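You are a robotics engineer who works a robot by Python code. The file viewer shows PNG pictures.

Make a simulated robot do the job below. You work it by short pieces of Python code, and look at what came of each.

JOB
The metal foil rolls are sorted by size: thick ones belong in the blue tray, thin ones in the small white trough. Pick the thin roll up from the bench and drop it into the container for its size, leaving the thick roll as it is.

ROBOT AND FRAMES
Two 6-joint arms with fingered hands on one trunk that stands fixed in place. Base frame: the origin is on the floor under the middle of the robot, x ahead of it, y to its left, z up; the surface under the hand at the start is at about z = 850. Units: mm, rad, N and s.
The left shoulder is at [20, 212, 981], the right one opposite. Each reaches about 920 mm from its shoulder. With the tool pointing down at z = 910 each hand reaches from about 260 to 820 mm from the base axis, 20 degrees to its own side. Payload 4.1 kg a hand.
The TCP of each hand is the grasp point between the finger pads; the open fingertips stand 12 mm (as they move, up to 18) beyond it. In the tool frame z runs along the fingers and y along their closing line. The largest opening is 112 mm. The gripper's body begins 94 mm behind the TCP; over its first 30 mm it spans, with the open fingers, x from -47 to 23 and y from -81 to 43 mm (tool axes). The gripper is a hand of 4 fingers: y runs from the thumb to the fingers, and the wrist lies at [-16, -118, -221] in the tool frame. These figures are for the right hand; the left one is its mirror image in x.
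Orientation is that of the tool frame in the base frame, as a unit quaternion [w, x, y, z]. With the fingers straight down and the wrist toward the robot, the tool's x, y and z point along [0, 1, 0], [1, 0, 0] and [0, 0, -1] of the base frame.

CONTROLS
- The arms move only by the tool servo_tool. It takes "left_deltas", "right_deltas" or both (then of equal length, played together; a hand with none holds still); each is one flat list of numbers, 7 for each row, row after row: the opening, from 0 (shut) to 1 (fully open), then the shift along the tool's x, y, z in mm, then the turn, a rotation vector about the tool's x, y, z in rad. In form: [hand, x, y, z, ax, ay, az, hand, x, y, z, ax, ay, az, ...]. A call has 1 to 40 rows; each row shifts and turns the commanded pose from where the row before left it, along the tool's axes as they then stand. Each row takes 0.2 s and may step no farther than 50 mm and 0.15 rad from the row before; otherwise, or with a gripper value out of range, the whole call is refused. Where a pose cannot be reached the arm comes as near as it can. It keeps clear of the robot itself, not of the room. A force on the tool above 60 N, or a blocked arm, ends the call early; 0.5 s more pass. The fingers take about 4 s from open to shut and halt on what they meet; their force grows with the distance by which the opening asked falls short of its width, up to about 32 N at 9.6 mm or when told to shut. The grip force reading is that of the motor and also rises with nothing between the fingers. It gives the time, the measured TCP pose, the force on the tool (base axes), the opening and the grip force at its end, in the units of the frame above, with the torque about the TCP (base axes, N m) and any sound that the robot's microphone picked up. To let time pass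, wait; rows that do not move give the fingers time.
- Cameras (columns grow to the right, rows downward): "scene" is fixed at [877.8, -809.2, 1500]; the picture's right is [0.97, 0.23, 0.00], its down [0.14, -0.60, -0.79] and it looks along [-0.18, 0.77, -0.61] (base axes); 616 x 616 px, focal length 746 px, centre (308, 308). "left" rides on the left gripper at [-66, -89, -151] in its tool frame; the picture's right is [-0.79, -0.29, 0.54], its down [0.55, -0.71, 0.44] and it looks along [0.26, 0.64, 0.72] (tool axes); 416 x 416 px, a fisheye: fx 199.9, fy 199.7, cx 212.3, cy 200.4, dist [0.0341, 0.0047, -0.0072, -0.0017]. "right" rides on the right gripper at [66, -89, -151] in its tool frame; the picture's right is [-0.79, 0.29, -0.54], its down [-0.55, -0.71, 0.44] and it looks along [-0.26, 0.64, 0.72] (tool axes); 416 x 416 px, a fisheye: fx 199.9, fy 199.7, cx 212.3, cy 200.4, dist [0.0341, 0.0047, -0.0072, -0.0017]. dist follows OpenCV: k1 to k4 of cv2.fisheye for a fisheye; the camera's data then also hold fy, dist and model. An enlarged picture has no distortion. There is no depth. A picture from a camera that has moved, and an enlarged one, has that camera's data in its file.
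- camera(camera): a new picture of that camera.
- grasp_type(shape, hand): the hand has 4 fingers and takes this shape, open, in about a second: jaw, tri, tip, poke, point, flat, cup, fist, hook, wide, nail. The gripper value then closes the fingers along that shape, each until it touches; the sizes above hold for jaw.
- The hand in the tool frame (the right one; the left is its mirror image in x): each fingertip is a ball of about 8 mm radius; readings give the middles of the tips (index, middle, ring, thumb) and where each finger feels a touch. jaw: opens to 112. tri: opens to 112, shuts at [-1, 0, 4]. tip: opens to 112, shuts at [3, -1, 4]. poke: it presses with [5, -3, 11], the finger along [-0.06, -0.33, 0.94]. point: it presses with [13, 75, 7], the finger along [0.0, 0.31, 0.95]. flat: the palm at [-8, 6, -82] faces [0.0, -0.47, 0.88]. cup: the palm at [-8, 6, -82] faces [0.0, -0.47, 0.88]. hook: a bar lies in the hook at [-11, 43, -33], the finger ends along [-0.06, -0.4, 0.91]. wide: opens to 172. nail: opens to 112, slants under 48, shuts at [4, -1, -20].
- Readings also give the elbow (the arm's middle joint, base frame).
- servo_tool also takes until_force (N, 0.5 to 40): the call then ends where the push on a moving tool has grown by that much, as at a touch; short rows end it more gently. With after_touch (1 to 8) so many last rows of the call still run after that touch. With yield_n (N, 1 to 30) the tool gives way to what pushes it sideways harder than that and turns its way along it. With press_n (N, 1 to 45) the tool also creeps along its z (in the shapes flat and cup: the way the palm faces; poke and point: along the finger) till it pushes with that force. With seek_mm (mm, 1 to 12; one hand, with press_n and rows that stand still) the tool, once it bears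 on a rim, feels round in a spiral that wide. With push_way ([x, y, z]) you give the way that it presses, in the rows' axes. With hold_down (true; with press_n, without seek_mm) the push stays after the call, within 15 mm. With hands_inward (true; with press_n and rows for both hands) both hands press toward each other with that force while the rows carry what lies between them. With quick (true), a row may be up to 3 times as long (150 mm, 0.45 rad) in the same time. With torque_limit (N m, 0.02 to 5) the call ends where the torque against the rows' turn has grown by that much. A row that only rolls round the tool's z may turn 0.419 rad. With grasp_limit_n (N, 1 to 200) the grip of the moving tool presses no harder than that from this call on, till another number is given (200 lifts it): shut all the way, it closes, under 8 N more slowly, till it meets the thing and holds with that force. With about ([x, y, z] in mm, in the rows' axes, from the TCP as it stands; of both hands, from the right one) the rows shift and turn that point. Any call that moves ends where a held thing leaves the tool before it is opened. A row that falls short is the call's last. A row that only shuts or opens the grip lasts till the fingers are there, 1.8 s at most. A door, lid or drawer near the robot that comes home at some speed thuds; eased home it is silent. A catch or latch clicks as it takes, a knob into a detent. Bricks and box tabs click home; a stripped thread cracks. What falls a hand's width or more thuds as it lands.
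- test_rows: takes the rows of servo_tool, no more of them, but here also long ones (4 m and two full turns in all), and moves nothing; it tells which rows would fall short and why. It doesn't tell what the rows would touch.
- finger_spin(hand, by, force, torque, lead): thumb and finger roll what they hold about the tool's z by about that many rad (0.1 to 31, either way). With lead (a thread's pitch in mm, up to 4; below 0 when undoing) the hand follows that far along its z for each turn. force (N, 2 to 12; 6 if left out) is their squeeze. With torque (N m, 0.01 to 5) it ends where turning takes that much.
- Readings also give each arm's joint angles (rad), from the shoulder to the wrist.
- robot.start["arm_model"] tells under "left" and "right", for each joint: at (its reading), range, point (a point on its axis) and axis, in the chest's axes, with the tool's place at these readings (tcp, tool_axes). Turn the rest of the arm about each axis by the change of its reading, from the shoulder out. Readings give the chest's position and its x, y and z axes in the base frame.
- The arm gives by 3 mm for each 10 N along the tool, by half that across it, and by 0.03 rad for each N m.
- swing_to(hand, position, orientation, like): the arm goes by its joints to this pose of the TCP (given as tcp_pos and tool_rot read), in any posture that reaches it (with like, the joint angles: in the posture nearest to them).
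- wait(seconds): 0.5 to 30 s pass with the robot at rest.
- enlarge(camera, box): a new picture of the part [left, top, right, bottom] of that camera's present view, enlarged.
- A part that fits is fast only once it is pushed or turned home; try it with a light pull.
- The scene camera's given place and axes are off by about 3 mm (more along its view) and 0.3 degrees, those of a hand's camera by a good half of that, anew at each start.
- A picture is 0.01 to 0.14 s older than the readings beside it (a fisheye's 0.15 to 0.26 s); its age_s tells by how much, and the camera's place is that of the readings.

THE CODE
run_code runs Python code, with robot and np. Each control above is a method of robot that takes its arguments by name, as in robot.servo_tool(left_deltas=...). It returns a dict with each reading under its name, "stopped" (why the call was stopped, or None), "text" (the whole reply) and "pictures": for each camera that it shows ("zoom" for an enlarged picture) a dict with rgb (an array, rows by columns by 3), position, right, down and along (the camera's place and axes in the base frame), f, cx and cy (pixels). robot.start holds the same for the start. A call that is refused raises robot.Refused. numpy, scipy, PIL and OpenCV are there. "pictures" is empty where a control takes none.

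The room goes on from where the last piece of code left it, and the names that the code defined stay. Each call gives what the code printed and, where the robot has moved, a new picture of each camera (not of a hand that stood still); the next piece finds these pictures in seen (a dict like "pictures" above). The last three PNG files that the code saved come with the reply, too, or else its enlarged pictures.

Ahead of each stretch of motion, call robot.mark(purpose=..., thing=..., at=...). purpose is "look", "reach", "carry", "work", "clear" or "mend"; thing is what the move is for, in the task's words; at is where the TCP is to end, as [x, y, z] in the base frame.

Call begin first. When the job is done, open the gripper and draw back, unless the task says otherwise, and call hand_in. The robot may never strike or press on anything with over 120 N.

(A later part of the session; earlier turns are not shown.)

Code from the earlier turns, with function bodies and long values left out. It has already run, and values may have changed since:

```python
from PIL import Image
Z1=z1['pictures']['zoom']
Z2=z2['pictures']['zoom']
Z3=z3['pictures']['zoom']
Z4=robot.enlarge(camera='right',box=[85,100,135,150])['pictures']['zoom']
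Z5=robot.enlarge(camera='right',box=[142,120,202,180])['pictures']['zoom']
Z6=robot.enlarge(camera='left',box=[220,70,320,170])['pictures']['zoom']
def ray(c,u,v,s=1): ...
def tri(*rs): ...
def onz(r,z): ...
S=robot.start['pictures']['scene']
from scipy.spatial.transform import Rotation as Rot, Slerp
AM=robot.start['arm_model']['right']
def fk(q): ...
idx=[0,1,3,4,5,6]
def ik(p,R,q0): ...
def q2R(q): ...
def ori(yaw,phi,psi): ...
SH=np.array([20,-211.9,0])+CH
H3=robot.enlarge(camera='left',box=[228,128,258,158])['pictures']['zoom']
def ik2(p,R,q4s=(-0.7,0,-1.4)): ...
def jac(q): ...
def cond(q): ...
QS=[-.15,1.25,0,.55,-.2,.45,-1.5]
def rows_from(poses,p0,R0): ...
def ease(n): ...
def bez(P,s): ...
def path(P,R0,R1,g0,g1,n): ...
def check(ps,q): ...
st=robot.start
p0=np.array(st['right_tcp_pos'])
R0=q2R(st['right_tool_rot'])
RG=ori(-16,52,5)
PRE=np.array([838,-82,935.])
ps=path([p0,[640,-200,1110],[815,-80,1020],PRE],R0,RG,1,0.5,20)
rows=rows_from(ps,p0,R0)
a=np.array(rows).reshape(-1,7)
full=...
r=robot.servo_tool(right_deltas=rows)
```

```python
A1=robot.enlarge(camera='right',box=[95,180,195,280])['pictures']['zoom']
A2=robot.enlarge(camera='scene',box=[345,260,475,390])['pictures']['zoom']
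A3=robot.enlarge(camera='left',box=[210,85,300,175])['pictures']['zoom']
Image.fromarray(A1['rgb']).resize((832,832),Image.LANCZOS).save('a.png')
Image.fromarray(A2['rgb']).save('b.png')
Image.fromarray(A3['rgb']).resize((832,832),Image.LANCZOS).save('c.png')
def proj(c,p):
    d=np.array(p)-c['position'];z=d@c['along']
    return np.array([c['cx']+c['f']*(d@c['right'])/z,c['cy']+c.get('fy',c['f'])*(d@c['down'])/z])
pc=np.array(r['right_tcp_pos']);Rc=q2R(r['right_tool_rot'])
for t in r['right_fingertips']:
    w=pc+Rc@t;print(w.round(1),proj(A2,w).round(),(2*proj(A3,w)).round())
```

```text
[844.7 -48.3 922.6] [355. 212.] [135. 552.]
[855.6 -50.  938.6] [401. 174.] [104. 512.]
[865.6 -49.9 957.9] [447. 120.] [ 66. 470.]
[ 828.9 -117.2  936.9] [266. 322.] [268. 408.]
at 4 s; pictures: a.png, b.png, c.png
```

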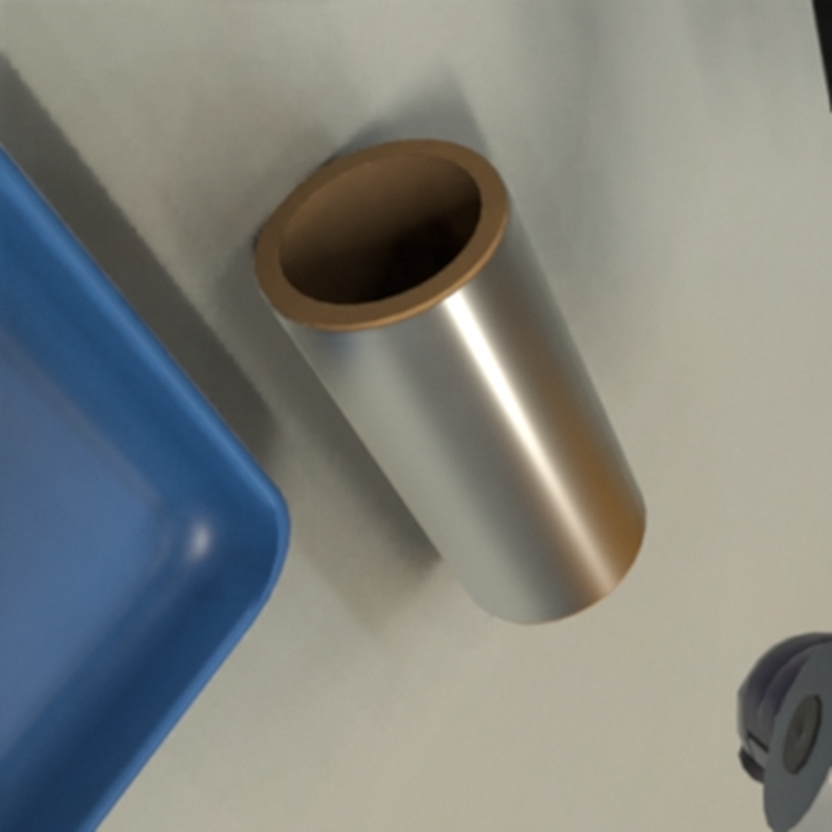

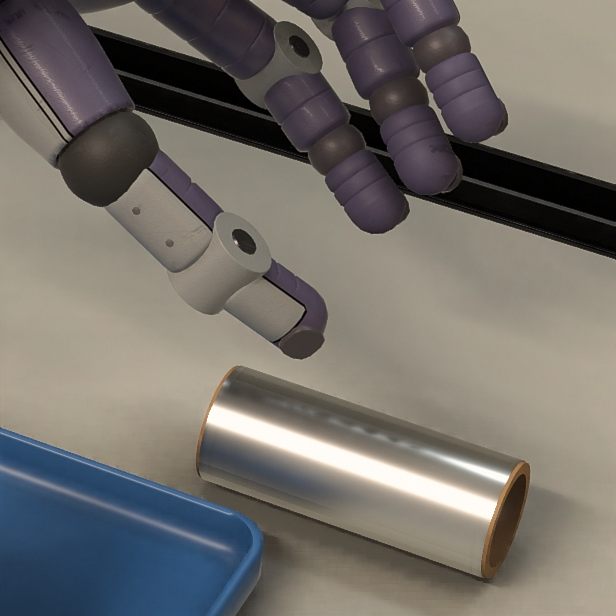

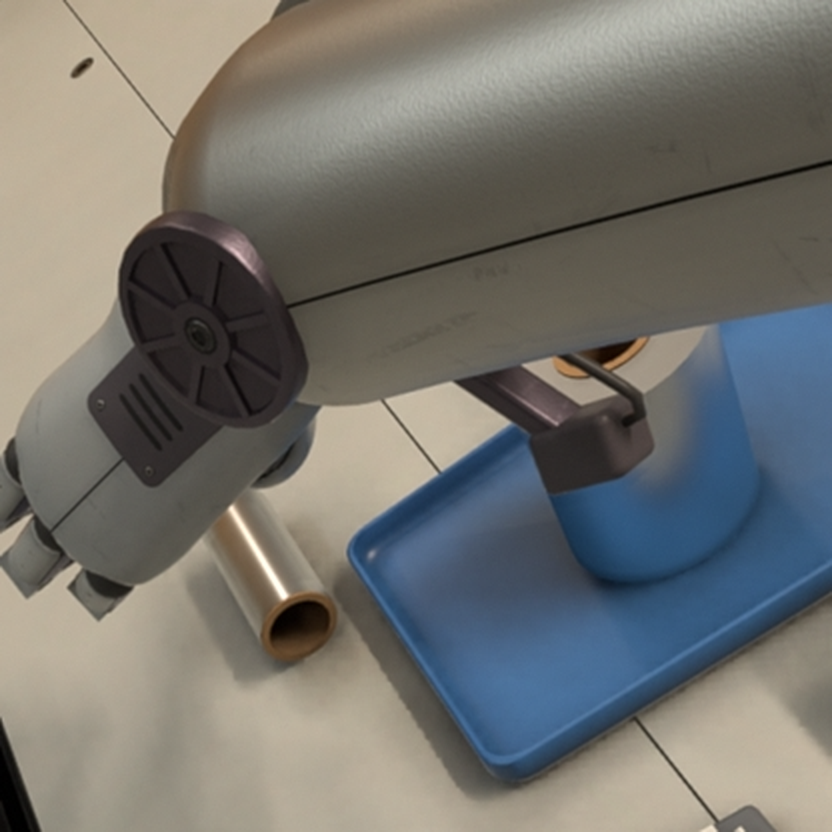

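```python
tips=[pc+Rc@t for t in r['right_fingertips']]
obs=[(376,204),(427,164),(474,113),(297,320)]
offs=[]
for w,uv in zip(tips,obs):
    o,d=ray(A2,*uv);v=w-o;offs.append(v-d*(v@d))
off=np.mean(offs,0);print(np.round(offs,1),off)
def sray(c,u,v):
    o,d=ray(c,u,v);return o+off,d
print('near',tri(ray(A1,382,229,2),ray(Z4,281,512,2),ray(H3,232,259),sray(Z1,119,218)))
print('near',tri(ray(A1,382,229,2),sray(Z1,119,218)),tri(ray(A1,382,229,2),ray(Z4,281,512,2)))
print('far',tri(ray(A1,553,541,2),ray(Z4,553,371,2),sray(Z1,460,335)),tri(ray(A1,553,541,2),sray(Z1,460,335)))
print('tray corner',tri(sray(Z1,163,340),ray(Z4,497,574,2),ray(Z6,227,632,2),ray(A1,287,530,2)))
T=[tri(sray(Z2,220,77),ray(Z5,168,351,2),ray(Z6,369,429,2)),
tri(sray(Z2,562,279),ray(Z5,523,187,2),ray(Z6,315,301,2)),
tri(sray(Z2,411,459),ray(Z5,754,433,2),ray(Z6,467,207,2)),
tri(sray(Z2,62,227),ray(Z5,439,639,2),ray(Z6,545,330,2))]
print(T,np.mean([t[0] for t in T],0))
print('thick top',tri(sray(S,312,356),ray(Z3,202,220),ray(Z6,435,459,2)))
print('bolt',tri(sray(S,574.5,520),ray(Z5,524,74,2),ray(Z6,238,325,2)))
print(Rc.round(3),RG.round(3))
```

```text
[[-5.2 -1.9 -2.3]
 [-6.3 -2.2 -2.8]
 [-6.6 -1.6 -2.2]
 [-7.6 -1.3 -1. ]] [-6.42720773 -1.74537664 -2.07436108]
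near (array([810.4, -78.3, 864.2]), [3.3, 2.2, 1.4, 0.9])
near (array([809.1, -80.4, 864.6]), [1.7, 1.7]) (array([819.6, -76.3, 855.6]), [2.5, 2.5])
far (array([ 889.1, -102.8,  865.8]), [3.1, 2.1, 1.0]) (array([ 888.7, -103.8,  865.4]), [2.0, 2.0])
tray corner (array([ 824.8, -116.3,  862.5]), [1.2, 1.8, 2.0, 3.6])
[(array([ 840.5, -231.1,  877.2]), [0.7, 1.9, 1.4]), (array([ 950.6, -289.9,  877.1]), [0.9, 1.5, 2.1]), (array([ 911.6, -363. ,  877.1]), [0.4, 1.9, 2.0]), (array([ 801.2, -304.2,  877.4]), [0.2, 1.4, 1.3])] [ 875.975 -297.05   877.2  ]
thick top (array([ 730.6, -189.5,  933.5]), [0.7, 1.1, 0.4])
bolt (array([1031.6, -285. ,  848.3]), [0.7, 1.1, 1.4])
[[-0.612  0.273  0.743]
 [ 0.102  0.958 -0.268]
 [-0.785 -0.089 -0.614]] [[-0.611  0.275  0.743]
 [ 0.104  0.958 -0.269]
 [-0.785 -0.087 -0.613]]
at 4 s; pictures: none, as the robot has not moved
```

```python
G=np.array([848.5,-90.5,871.]);RG=ori(-17,52,3)
ps=path([pc,[846,-90,905],G],Rc,RG,.5,.5,10)
check(ps[-1:],r['right_joint angles'])
robot.mark(purpose='reach',thing='thin foil roll',at=G.tolist())
r=robot.servo_tool(right_deltas=rows_from(ps,pc,Rc),until_force=5)
def show(r): print('\n'.join(l for l in r['text'].split('\n') if not l.startswith(('left','chest'))), r['stopped'])
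show(r)
B1=robot.enlarge(camera='right',box=[140,180,270,310])['pictures']['zoom']
B2=robot.enlarge(camera='scene',box=[270,240,480,450])['pictures']['zoom']
```

```text
[848. -90. 871.] cam [ 670. -127.  917.] [-0.21  1.25  0.    0.68 -0.    0.31 -1.57] 0.0 35.5
time_s: 7.7
right_tcp_pos: [850.6, -90.3, 870.2]
right_tool_rot: [0.431, 0.122, 0.89, -0.086]
right_force: [0.7, -0.4, 1.6]
right_wrist_torque: [0.05, 0.01, -0.01]
right_opening: 55.6
right_grasp_force: 0.0
right_shape: jaw
right_fingertips: [[8.4, 35.6, 5.3], [-11.0, 35.5, 4.0], [-32.2, 36.6, -0.4], [-0.5, -36.6, 2.1]]
right_touch: [[13.6, 38.8, 13.8], -, -, -]
right_joint angles: [-0.215, 1.257, 0.0, 0.656, -0.002, 0.321, -1.574]
right_elbow: [376.4, -165.6, 1082.2]
right joints allow a turn about the tool's z of: [0.175, -0.175] None
at 8 s; pictures: scene, right, 022_zoom.png, 023_zoom.png
```

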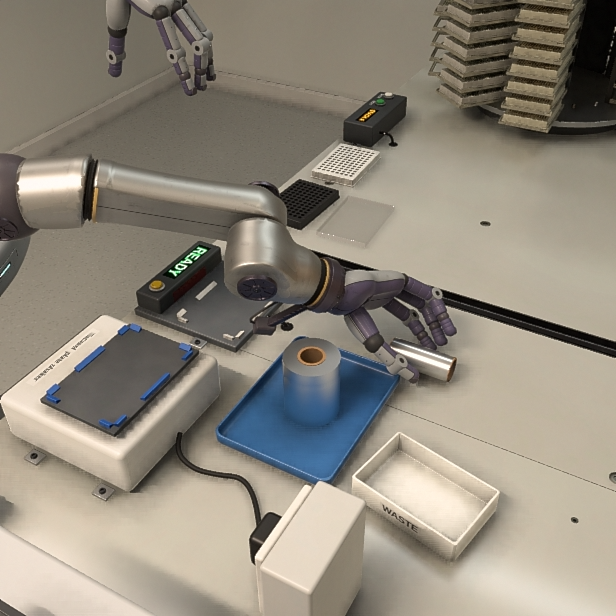

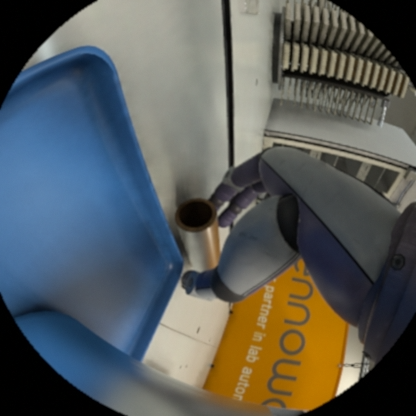

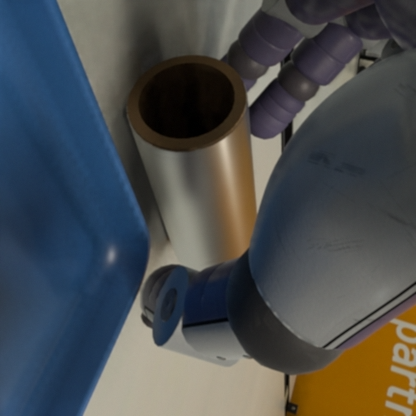

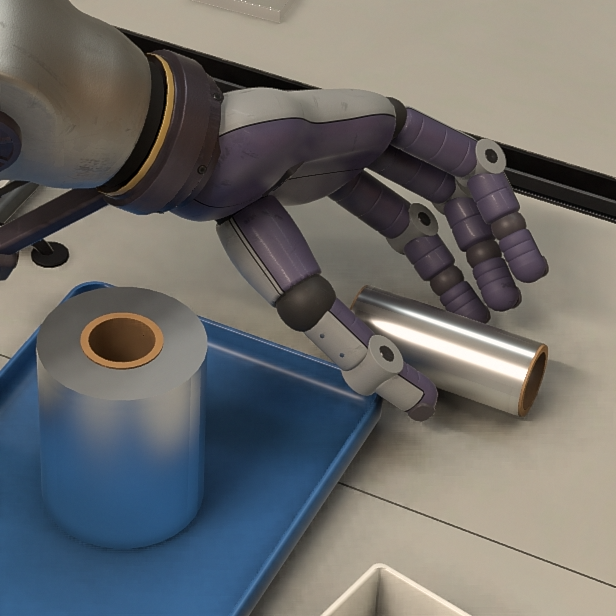

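```python
robot.mark(purpose='reach',thing='thin foil roll',at=list(r['right_tcp_pos']))
r=robot.servo_tool(right_deltas=[0,0,0,0,0,0,0]*2,grasp_limit_n=8)
show(r)
B1=robot.enlarge(camera='right',box=[140,180,270,310])['pictures']['zoom']
B2=robot.enlarge(camera='scene',box=[350,290,480,420])['pictures']['zoom']
```

```text
time_s: 9.9
right_tcp_pos: [850.0, -89.8, 869.0]
right_tool_rot: [0.429, 0.121, 0.891, -0.087]
right_force: [-0.6, 0.8, 0.8]
right_mean force: [-0.01, 0.04, 0.7]
right_wrist_torque: [-0.02, 0.0, -0.02]
right_opening: 23.1
right_grasp_force: 8.1
right_shape: jaw
right_fingertips: [[8.9, 17.9, 4.7], [-11.3, 18.2, 4.7], [-28.9, 13.0, -0.2], [-0.4, -23.6, 3.3]]
right_touch: [[6.5, 13.7, 3.4], [-9.8, 12.1, 4.8], -, [1.0, -17.5, 3.1]]
right_joint angles: [-0.215, 1.258, 0.0, 0.654, -0.003, 0.323, -1.571]
right_elbow: [374.4, -168.6, 1081.2]
right joints allow a turn about the tool's z of: [0.175, -0.175] None
at 10 s; pictures: scene, right, 026_zoom.png, 027_zoom.png
```

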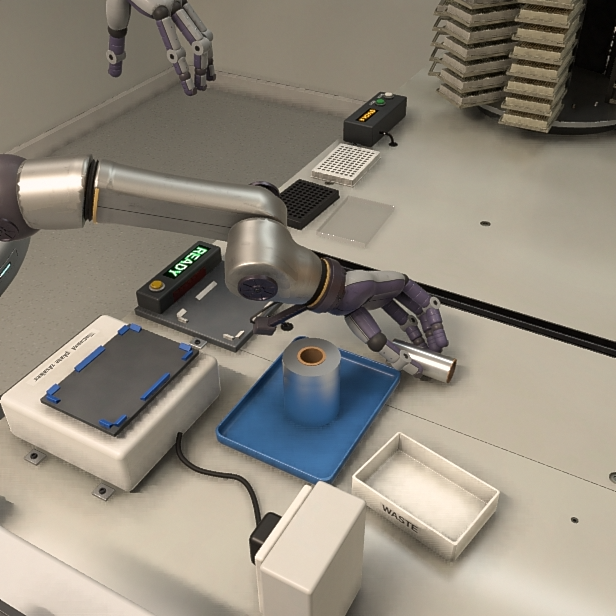

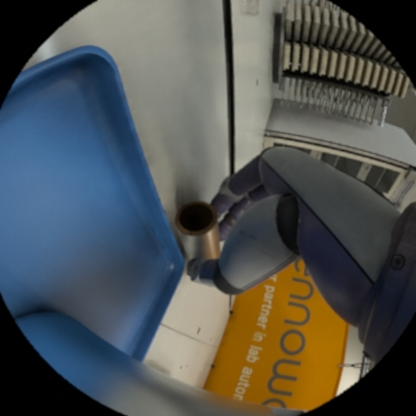

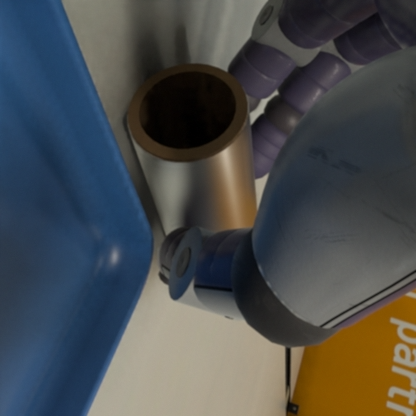

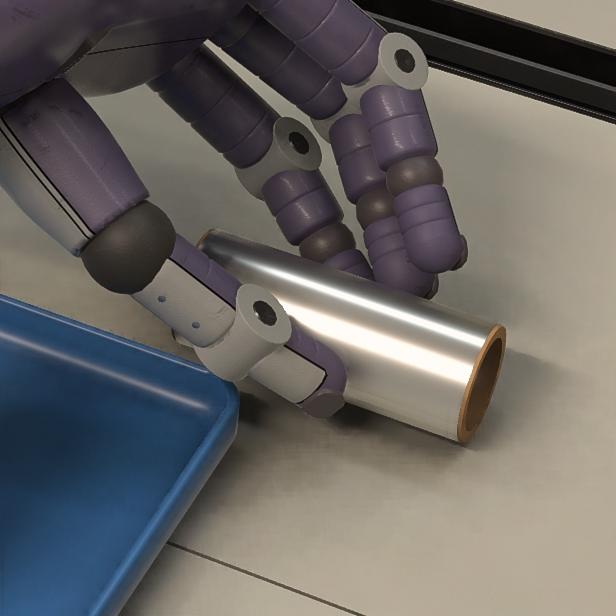

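```python
from scipy.interpolate import PchipInterpolator
pc=np.array(r['right_tcp_pos']);Rc=q2R(r['right_tool_rot'])
RT=ori(-28,58,3);OV=np.array([871,-294.5,910.])
W=np.array([pc,[847,-90,918],[843,-115,951],[848,-200,960],[862,-277,945],OV])
d=np.r_[0,np.cumsum(np.linalg.norm(np.diff(W,axis=0),axis=1))];d/=d[-1]
sp=PchipInterpolator(d,W);fr=PchipInterpolator(d,[0,0.02,.15,.58,.95,1]);sl=Slerp([0,1],Rot.from_matrix([Rc,RT]))
ps=[(0,sp(min(s,1)),sl(float(np.clip(fr(min(s,1)),0,1))).as_matrix()) for s in ease(20)]
check(ps,r['right_joint angles'])
rows=rows_from(ps,pc,Rc)
t=robot.test_rows(right_deltas=rows)['text'];print(t)
if 'every row is in reach' in t:
    robot.mark(purpose='carry',thing='thin foil roll',at=OV.tolist())
    r=robot.servo_tool(right_deltas=rows);show(r)
    B1=robot.enlarge(camera='right',box=[110,160,270,320])['pictures']['zoom']
    B2=robot.enlarge(camera='scene',box=[320,370,520,570])['pictures']['zoom']
```

```text
[850. -90. 876.] cam [ 672. -126.  922.] [-0.21  1.25  0.    0.65 -0.    0.34 -1.57] 0.0 36.5
[849. -90. 886.] cam [ 671. -126.  932.] [-0.22  1.24  0.    0.65 -0.02  0.35 -1.56] 0.0 36.3
[849. -90. 898.] cam [ 671. -126.  943.] [-0.23  1.22  0.    0.65 -0.03  0.37 -1.54] 0.0 35.9
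[848. -90. 910.] cam [ 670. -126.  956.] [-0.23  1.21  0.    0.65 -0.05  0.38 -1.52] 0.0 35.3
[846. -91. 924.] cam [ 668. -127.  970.] [-0.24  1.19  0.    0.65 -0.07  0.4  -1.5 ] 0.0 34.8
[ 844. -101.  941.] cam [ 666. -135.  985.] [-0.24  1.15  0.    0.68 -0.08  0.4  -1.48] 0.0 35.4
[ 843. -115.  951.] cam [ 664. -146.  994.] [-0.23  1.12  0.    0.71 -0.09  0.39 -1.48] 0.0 36.0
[ 843. -130.  954.] cam [ 663. -159.  997.] [-0.21  1.1   0.    0.74 -0.1   0.37 -1.48] 0.0 35.9
[ 844. -150.  957.] cam [ 663. -175.  998.] [-0.19  1.08  0.    0.76 -0.1   0.36 -1.49] 0.0 35.4
[ 846. -170.  959.] cam [ 664. -192.  998.] [-0.17  1.06  0.    0.77 -0.09  0.34 -1.5 ] 0.0 34.8
[ 847. -191.  960.] cam [ 664. -209.  997.] [-0.14  1.05  0.    0.77 -0.08  0.33 -1.52] 0.0 34.5
[ 849. -211.  960.] cam [ 666. -225.  995.] [-0.12  1.05  0.    0.77 -0.07  0.33 -1.55] 0.0 34.6
[ 852. -231.  958.] cam [ 668. -241.  991.] [-0.09  1.05  0.    0.75 -0.05  0.33 -1.57] 0.0 35.0
[ 855. -250.  954.] cam [ 671. -257.  986.] [-0.07  1.06  0.    0.72 -0.03  0.33 -1.61] 0.0 35.9
[ 859. -266.  950.] cam [ 674. -270.  980.] [-0.05  1.08  0.    0.68 -0.01  0.34 -1.64] 0.0 37.1
[ 862. -277.  945.] cam [ 677. -279.  975.] [-0.03  1.1   0.    0.64  0.02  0.36 -1.67] 0.0 37.8
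[ 865. -284.  938.] cam [ 680. -286.  967.] [-0.02  1.12  0.    0.6   0.04  0.37 -1.69] 0.0 37.3
[ 867. -289.  927.] cam [ 682. -290.  956.] [-0.    1.15  0.    0.57  0.06  0.37 -1.72] 0.0 36.2
[ 869. -293.  917.] cam [ 684. -293.  946.] [ 0.01  1.17  0.    0.54  0.08  0.38 -1.74] 0.0 34.6
[ 871. -294.  910.] cam [ 686. -295.  939.] [ 0.01  1.19  0.    0.51  0.1   0.38 -1.76] 0.0 32.9
every row is in reach
right fingertips at the last pose, as now bent (base frame): [[878.0, -280.0, 901.0], [887.0, -283.0, 918.0], [890.0, -290.0, 936.0], [861.0, -318.0, 911.0]]
time_s: 14.4
right_tcp_pos: [869.9, -294.8, 910.4]
right_tool_rot: [0.464, 0.198, 0.852, -0.141]
right_force: [0.5, -0.3, -1.5]
right_wrist_torque: [-0.03, 0.01, -0.03]
right_opening: 23.0
right_grasp_force: 7.4
right_shape: jaw
right_fingertips: [[8.9, 17.9, 4.7], [-11.3, 18.2, 4.7], [-28.9, 13.0, -0.2], [-0.4, -25.0, 3.1]]
right_touch: [[6.5, 13.1, 3.6], [-9.7, 12.0, 6.6], -, [1.6, -19.1, 4.6]]
right_joint angles: [0.009, 1.18, 0.0, 0.541, 0.089, 0.367, -1.756]
right_elbow: [377.3, -252.8, 1082.2]
right joints allow a turn about the tool's z of: [0.175, 0.0] None
at 14 s; pictures: scene, right, 031_zoom.png, 032_zoom.png
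```

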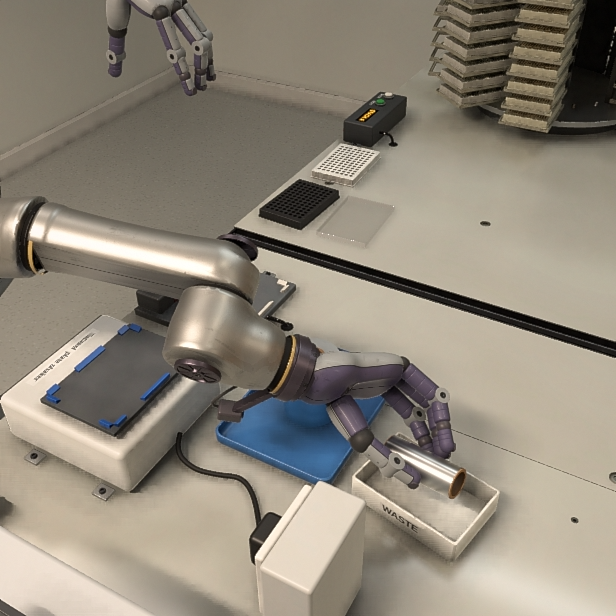

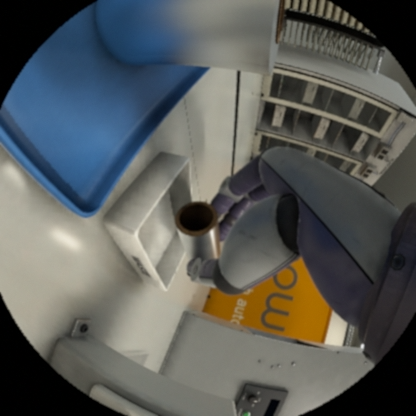

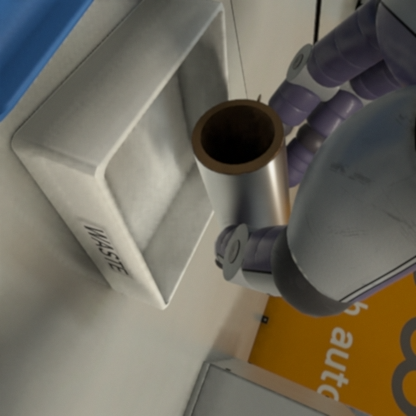

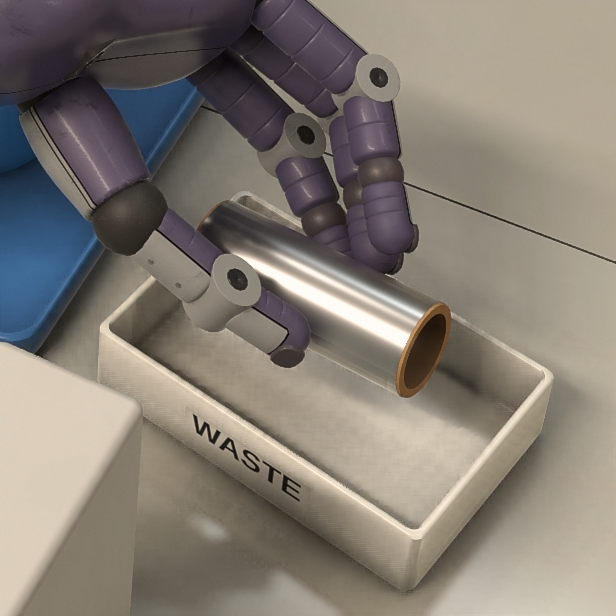

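```python
TC=np.mean([t[0] for t in T],0);ya=np.radians(-28.1);a_=np.array([np.cos(ya),np.sin(ya),0]);l_=np.array([-a_[1],a_[0],0])
def tf(p): return np.round([(p-TC)@a_,(p-TC)@l_,p[2]],1)
pc=np.array(r['right_tcp_pos']);Rc=q2R(r['right_tool_rot'])
n=tri(ray(B1,238,135),sray(B2,205,247));print('near end',n,tf(n[0]))
print('far end',tf(onz(sray(B2,425,351),n[0][2]+9)))
for u,v in (((100,174),(101,326)),((166,308),(415,535)),((221,6),(243,193))):
    c=tri(ray(B1,*u),sray(B2,*v));print('corner',c,tf(c[0]))
print('tcp',tf(pc),[tf(pc+Rc@t) for t in r['right_fingertips']])
c=tri(ray(B1,243,250),sray(B2,222,297));print('thumb joint',c,tf(c[0]))
c=tri(ray(B1,305,70),sray(B2,290,150));print('index joint',c,tf(c[0]))
```

```text
near end (array([ 831.6, -282.9,  902.5]), [0.1, 0.1]) [-45.8  -8.4 902.5]
far end [ 37.   -3.6 911.5]
corner (array([ 800. , -306.8,  878.1]), [2.2, 2.2]) [-62.4 -44.4 878.1]
corner (array([ 910.2, -366. ,  878.7]), [2.4, 2.4]) [ 62.7 -44.7 878.7]
corner (array([ 839.6, -233.2,  876.7]), [1.4, 1.4]) [-62.2  39.2 876.7]
tcp [-6.400e+00 -9.000e-01  9.104e+02] [array([ -7.2,  16.4, 899.4]), array([  3.5,  17.7, 916.4]), array([  8.7,  13.5, 934.2]), array([ -3.5, -25.9, 910.5])]
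thumb joint (array([ 840.7, -318.1,  917.1]), [2.1, 2.1]) [-21.2 -35.2 917.1]
index joint (array([ 854.8, -245.4,  915.3]), [1.2, 1.2]) [-43.   35.6 915.3]
at 14 s; pictures: none, as the robot has not moved
```

```python
D=TC-4.5*a_-2*l_;D[2]=883;RD=ori(-28,58.5,3)
ps=path([pc,D],Rc,RD,0,0,6)
check(ps[-1:],r['right_joint angles'])
robot.mark(purpose='carry',thing='thin foil roll',at=D.tolist())
r=robot.servo_tool(right_deltas=rows_from(ps,pc,Rc),until_force=3);show(r)
B1=robot.enlarge(camera='right',box=[110,160,270,320])['pictures']['zoom']
B2=robot.enlarge(camera='scene',box=[320,370,520,570])['pictures']['zoom']
```

```text
[ 871. -297.  883.] cam [ 686. -297.  910.] [ 0.03  1.21  0.    0.54  0.17  0.33 -1.84] 0.0 38.5
time_s: 16.0
right_tcp_pos: [871.0, -297.0, 883.3]
right_tool_rot: [0.469, 0.199, 0.849, -0.14]
right_force: [-0.2, -0.9, -0.5]
right_wrist_torque: [0.0, 0.03, 0.02]
right_opening: 22.8
right_grasp_force: 8.0
right_shape: jaw
right_fingertips: [[8.9, 17.9, 4.7], [-11.3, 18.2, 4.7], [-28.9, 13.0, -0.2], [-0.4, -25.0, 3.1]]
right_touch: [[7.2, 13.1, 3.3], [-9.2, 11.4, 6.4], -, [0.4, -17.5, 4.9]]
right_joint angles: [0.028, 1.208, 0.0, 0.553, 0.162, 0.321, -1.836]
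right_elbow: [381.2, -255.7, 1068.1]
right joints allow a turn about the tool's z of: [0.175, 0.0] None
at 16 s; pictures: scene, right, 035_zoom.png, 036_zoom.png
```

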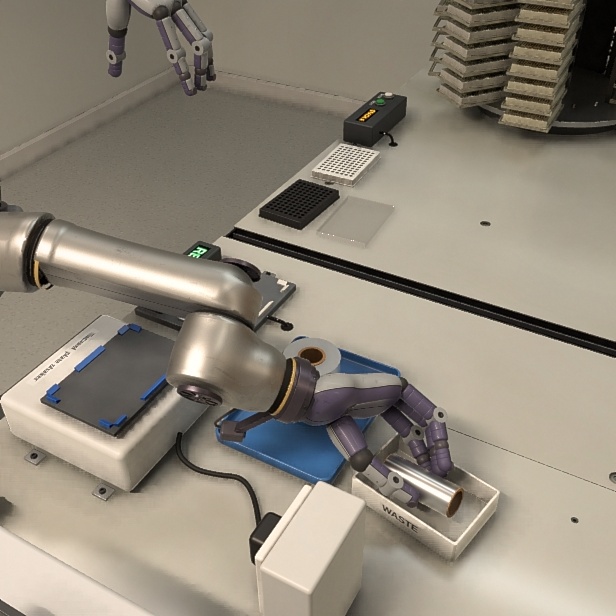

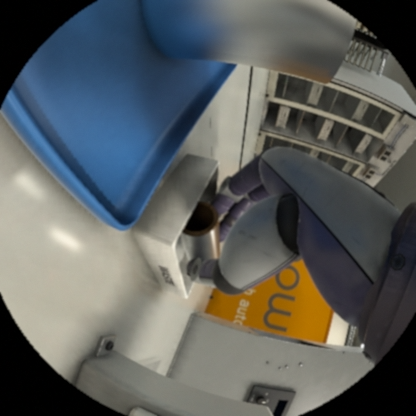

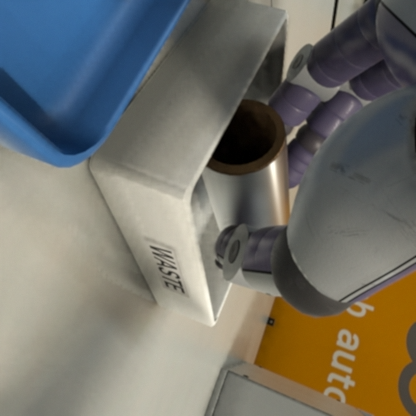

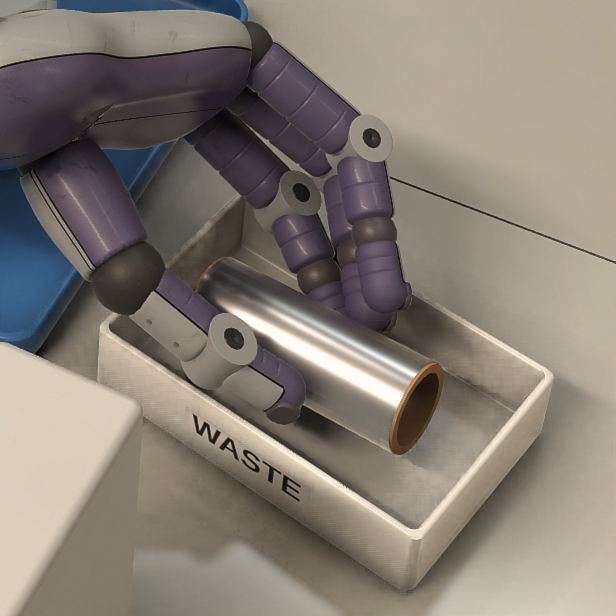

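```python
END=np.array([775,-290,1020.])
robot.mark(purpose='clear',thing='thin foil roll',at=END.tolist())
r=robot.servo_tool(right_deltas=[.38,0,0,0,0,0,0]*2);show(r)
if 'right_touch' not in r['text']:
    pc=np.array(r['right_tcp_pos']);Rc=q2R(r['right_tool_rot'])
    ps=path([pc,[858,-293,965],END],Rc,ori(-28,42,3),.38,.38,12)
    ps=[(float(.38+.62*np.clip((p[2]-910)/(END[2]-910),0,1)),p,R) for g,p,R in ps]
    check(ps,r['right_joint angles'])
    rows=rows_from(ps,pc,Rc)
    t=robot.test_rows(right_deltas=rows)['text'];print(t)
    if 'every row is in reach' in t:
        r=robot.servo_tool(right_deltas=rows);show(r)
B2=robot.enlarge(camera='scene',box=[335,410,515,590])['pictures']['zoom']
```

```text
time_s: 17.9
right_tcp_pos: [870.6, -297.0, 885.0]
right_tool_rot: [0.469, 0.199, 0.849, -0.14]
right_force: [0.1, -0.2, 2.7]
right_mean force: [-0.25, -0.45, 1.36]
right_wrist_torque: [0.01, 0.02, 0.02]
right_opening: 42.7
right_grasp_force: 0.1
right_shape: jaw
right_fingertips: [[8.9, 29.3, 3.9], [-11.2, 29.3, 4.3], [-31.1, 29.8, 0.4], [0.3, -28.5, 2.8]]
right_touch: [[14.3, 45.6, -17.4], -, -, [2.8, -34.6, 8.7]]
right_joint angles: [0.028, 1.206, 0.0, 0.552, 0.162, 0.325, -1.838]
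right_elbow: [379.0, -254.1, 1070.2]
right joints allow a turn about the tool's z of: [0.175, 0.0] None
at 18 s; pictures: scene, right, 039_zoom.png
```

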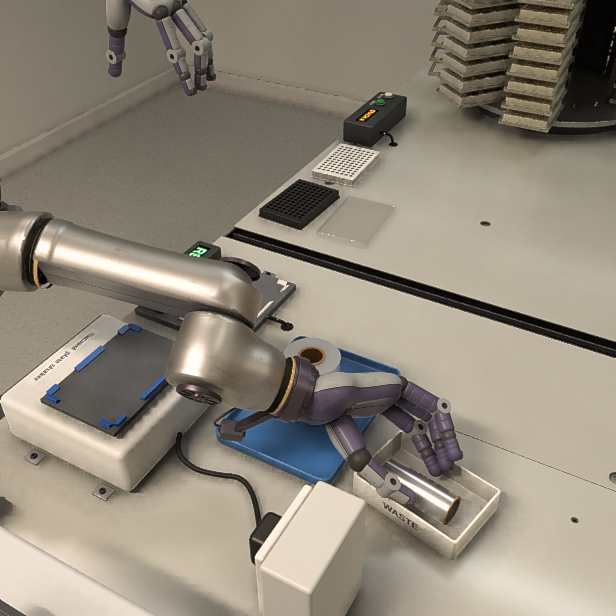

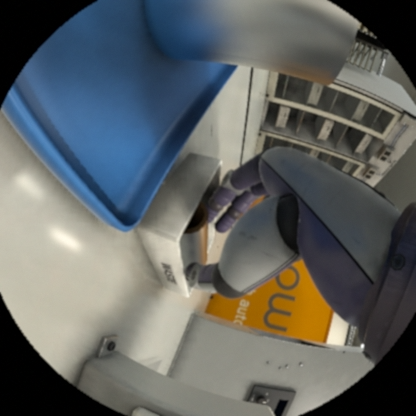

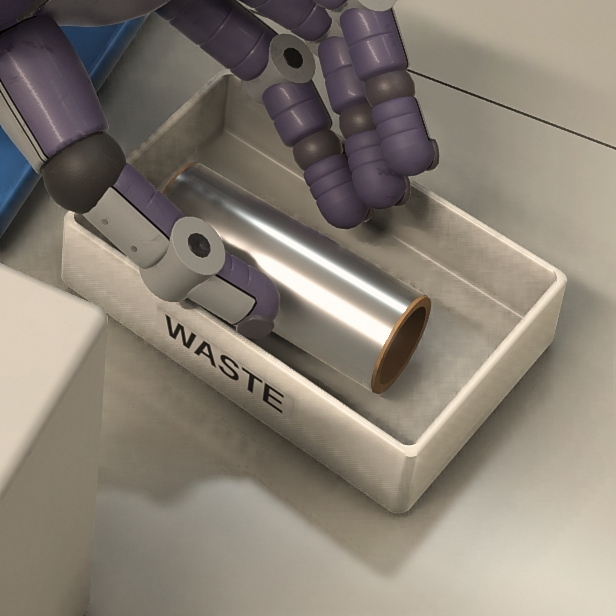

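```python
pc=np.array(r['right_tcp_pos']);Rc=q2R(r['right_tool_rot'])
ps=path([pc,[866,-296,965],END],Rc,ori(-28,44,3),.33,.33,13)
sl=Slerp([0,1],Rot.from_matrix([Rc,ori(-28,44,3)]))
ps=[(float(.33+.67*np.clip((p[2]-920)/(END[2]-920),0,1)),p,sl(float(np.clip((pc[0]-p[0])/(pc[0]-END[0]),0,1))).as_matrix()) for g,p,R in ps]
check(ps,r['right_joint angles'])
rows=rows_from(ps,pc,Rc)
t=robot.test_rows(right_deltas=rows)['text'];print(t)
if 'every row is in reach' in t:
    robot.mark(purpose='clear',thing='thin foil roll',at=END.tolist())
    r=robot.servo_tool(right_deltas=rows);show(r)
B2=robot.enlarge(camera='scene',box=[335,410,515,590])['pictures']['zoom']
B3=robot.enlarge(camera='left',box=[220,70,320,170])['pictures']['zoom']
```

```text
[ 870. -297.  891.] cam [ 685. -298.  918.] [ 0.03  1.2   0.    0.56  0.16  0.33 -1.83] 0.0 39.4
[ 869. -297.  900.] cam [ 684. -298.  928.] [ 0.02  1.18  0.    0.56  0.14  0.34 -1.81] 0.0 39.6
[ 867. -297.  911.] cam [ 682. -297.  940.] [ 0.01  1.16  0.    0.58  0.11  0.35 -1.78] 0.0 39.8
[ 863. -296.  924.] cam [ 678. -297.  954.] [ 0.01  1.13  0.    0.6   0.09  0.37 -1.74] 0.0 40.1
[ 857. -296.  938.] cam [ 672. -297.  971.] [-0.    1.09  0.    0.63  0.06  0.38 -1.7 ] 0.0 40.6
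[ 849. -295.  952.] cam [ 665. -296.  988.] [-0.01  1.05  0.    0.67  0.04  0.4  -1.66] 0.0 41.5
[ 839. -294.  966.] cam [ 656. -296. 1006.] [-0.02  1.01  0.    0.71  0.01  0.43 -1.62] 0.0 42.8
[ 828. -294.  979.] cam [ 646. -295. 1024.] [-0.03  0.96  0.    0.75 -0.01  0.45 -1.58] 0.0 44.2
[ 816. -293.  990.] cam [ 635. -295. 1041.] [-0.04  0.92  0.    0.79 -0.02  0.49 -1.54] 0.0 45.9
[ 803. -292. 1001.] cam [ 624. -294. 1056.] [-0.04  0.88  0.    0.82 -0.03  0.52 -1.51] 0.0 47.6
[ 792. -291. 1009.] cam [ 614. -294. 1070.] [-0.05  0.85  0.    0.85 -0.04  0.55 -1.48] 0.0 49.1
[ 782. -290. 1016.] cam [ 606. -294. 1080.] [-0.05  0.82  0.    0.87 -0.04  0.58 -1.46] 0.0 50.3
[ 775. -290. 1020.] cam [ 600. -294. 1087.] [-0.06  0.8   0.    0.88 -0.04  0.6  -1.45] 0.0 51.1
every row is in reach
right fingertips at the last pose, as now bent (base frame): [[786.0, -263.0, 1008.0], [799.0, -270.0, 1022.0], [809.0, -274.0, 1039.0], [764.0, -317.0, 1018.0]]
time_s: 18.9
right_tcp_pos: [866.8, -295.8, 905.7]
right_tool_rot: [0.468, 0.198, 0.849, -0.141]
right_force: [-0.8, -0.2, -0.4]
right_wrist_torque: [-0.02, -0.03, -0.01]
right_opening: 35.8
right_grasp_force: 0.1
right_shape: jaw
right_fingertips: [[7.7, 25.5, 5.1], [-10.6, 26.1, 3.7], [-31.2, 27.0, 0.1], [0.5, -27.7, 4.7]]
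right_joint angles: [0.016, 1.164, 0.0, 0.588, 0.129, 0.33, -1.799]
right_elbow: [380.2, -255.7, 1085.5]
right joints allow a turn about the tool's z of: [0.175, 0.0]
stopped in row 3 (right hand): the held thing left the tool; the commanded pose is now the measured one stopped in row 3 (right hand): the held thing left the tool; the commanded pose is now the measured one
at 19 s; pictures: scene, right, 043_zoom.png, 044_zoom.png
```

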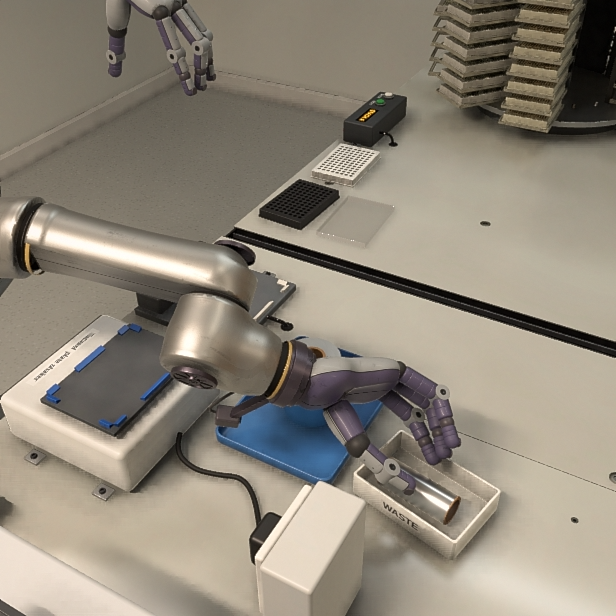

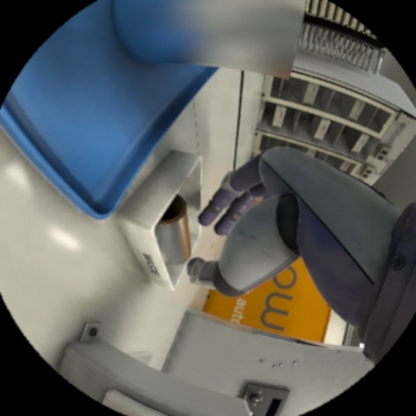

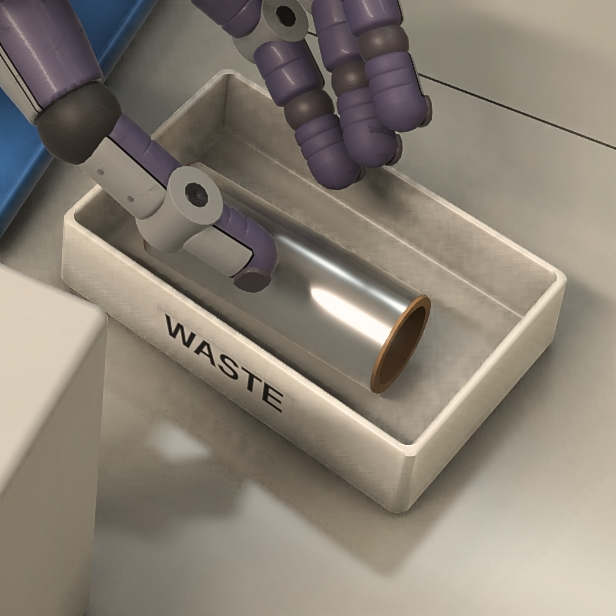

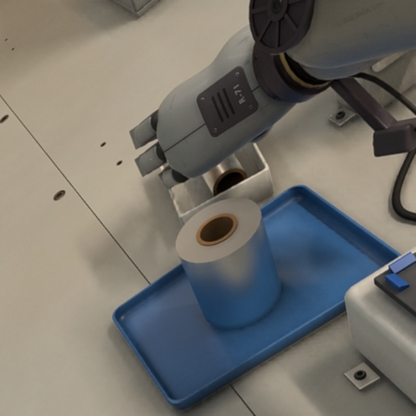

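```python
pc=np.array(r['right_tcp_pos']);Rc=q2R(r['right_tool_rot'])
robot.mark(purpose='clear',thing='thin foil roll',at=END.tolist())
r=robot.servo_tool(right_deltas=rows_from(ps[2:],pc,Rc));show(r)
B2=robot.enlarge(camera='scene',box=[335,410,515,590])['pictures']['zoom']
B3=robot.enlarge(camera='left',box=[220,70,320,170])['pictures']['zoom']
Image.fromarray(np.hstack([Z6['rgb'],B3['rgb']])).save('a.png');Image.fromarray(np.hstack([Z2['rgb'],B2['rgb']])).save('b.png')
```

```text
time_s: 21.6
right_tcp_pos: [774.6, -291.8, 1019.2]
right_tool_rot: [0.361, 0.215, 0.9, -0.113]
right_force: [0.7, 0.3, -0.6]
right_wrist_torque: [-0.01, 0.0, -0.03]
right_opening: 105.5
right_grasp_force: 0.1
right_shape: jaw
right_fingertips: [[12.2, 61.7, 4.6], [-11.0, 62.9, 4.2], [-33.7, 62.6, 0.9], [-0.2, -64.5, 2.4]]
right_joint angles: [-0.058, 0.801, 0.0, 0.881, -0.035, 0.593, -1.457]
right_elbow: [312.3, -274.9, 1205.1]
right joints allow a turn about the tool's z of: [0.175, -0.175] None
at 22 s; pictures: scene, right, a.png, b.png
```

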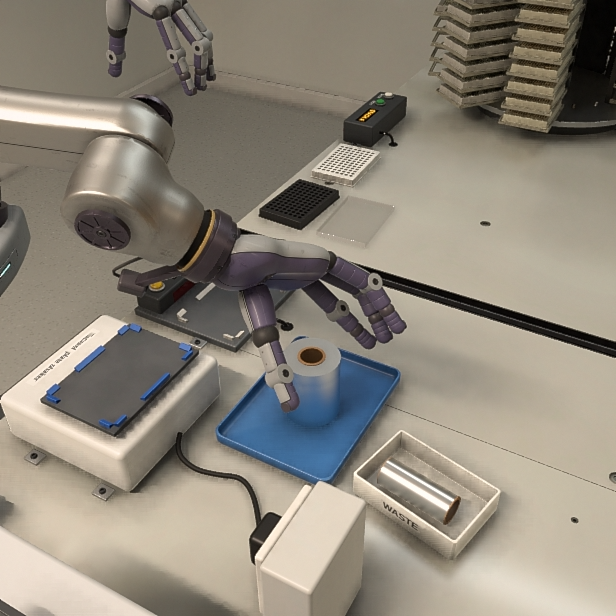

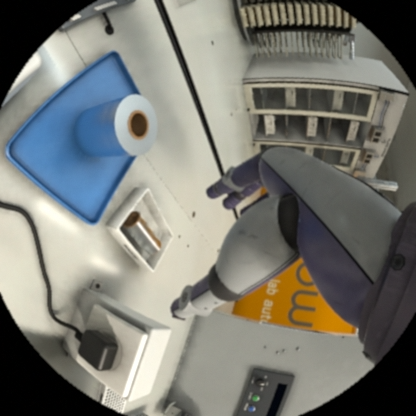

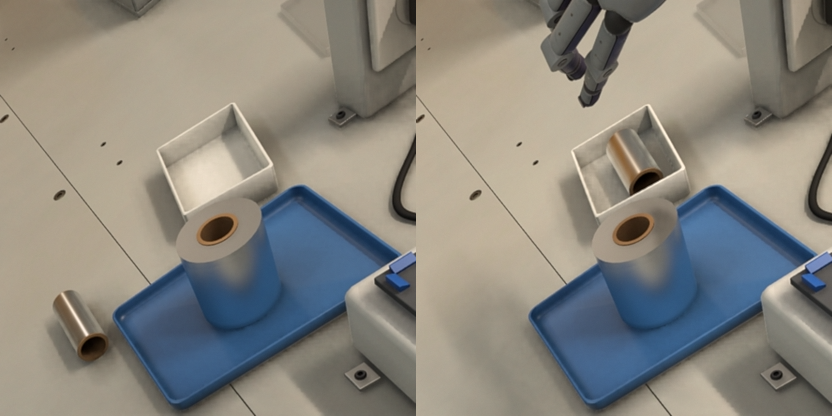

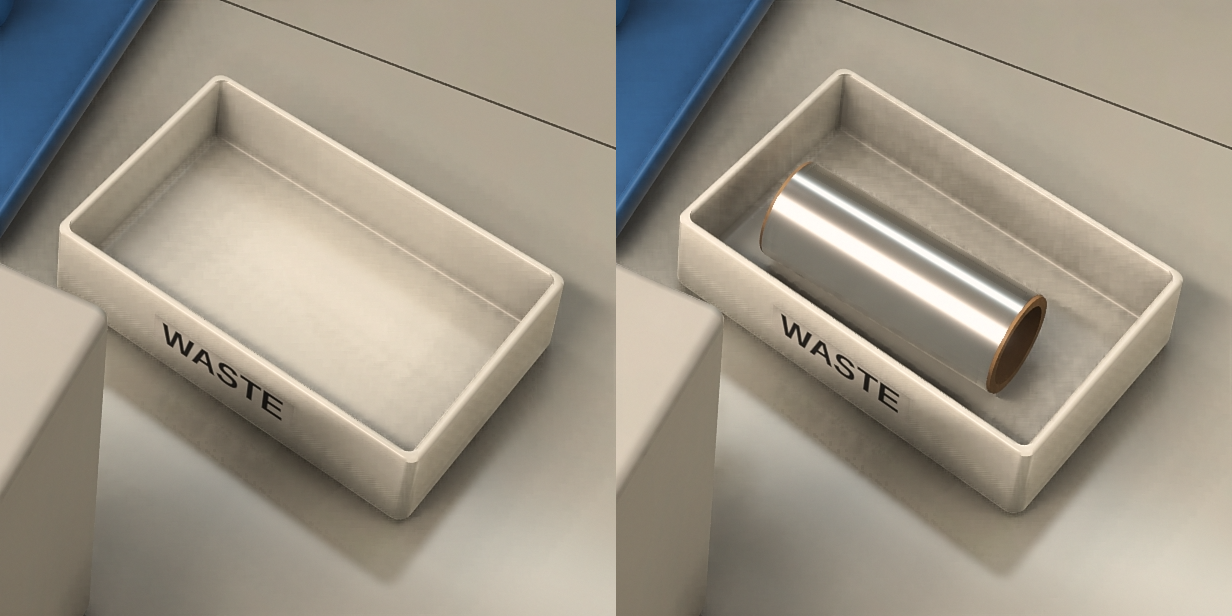

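Request:
hand_in()

```text
Handed in.
```

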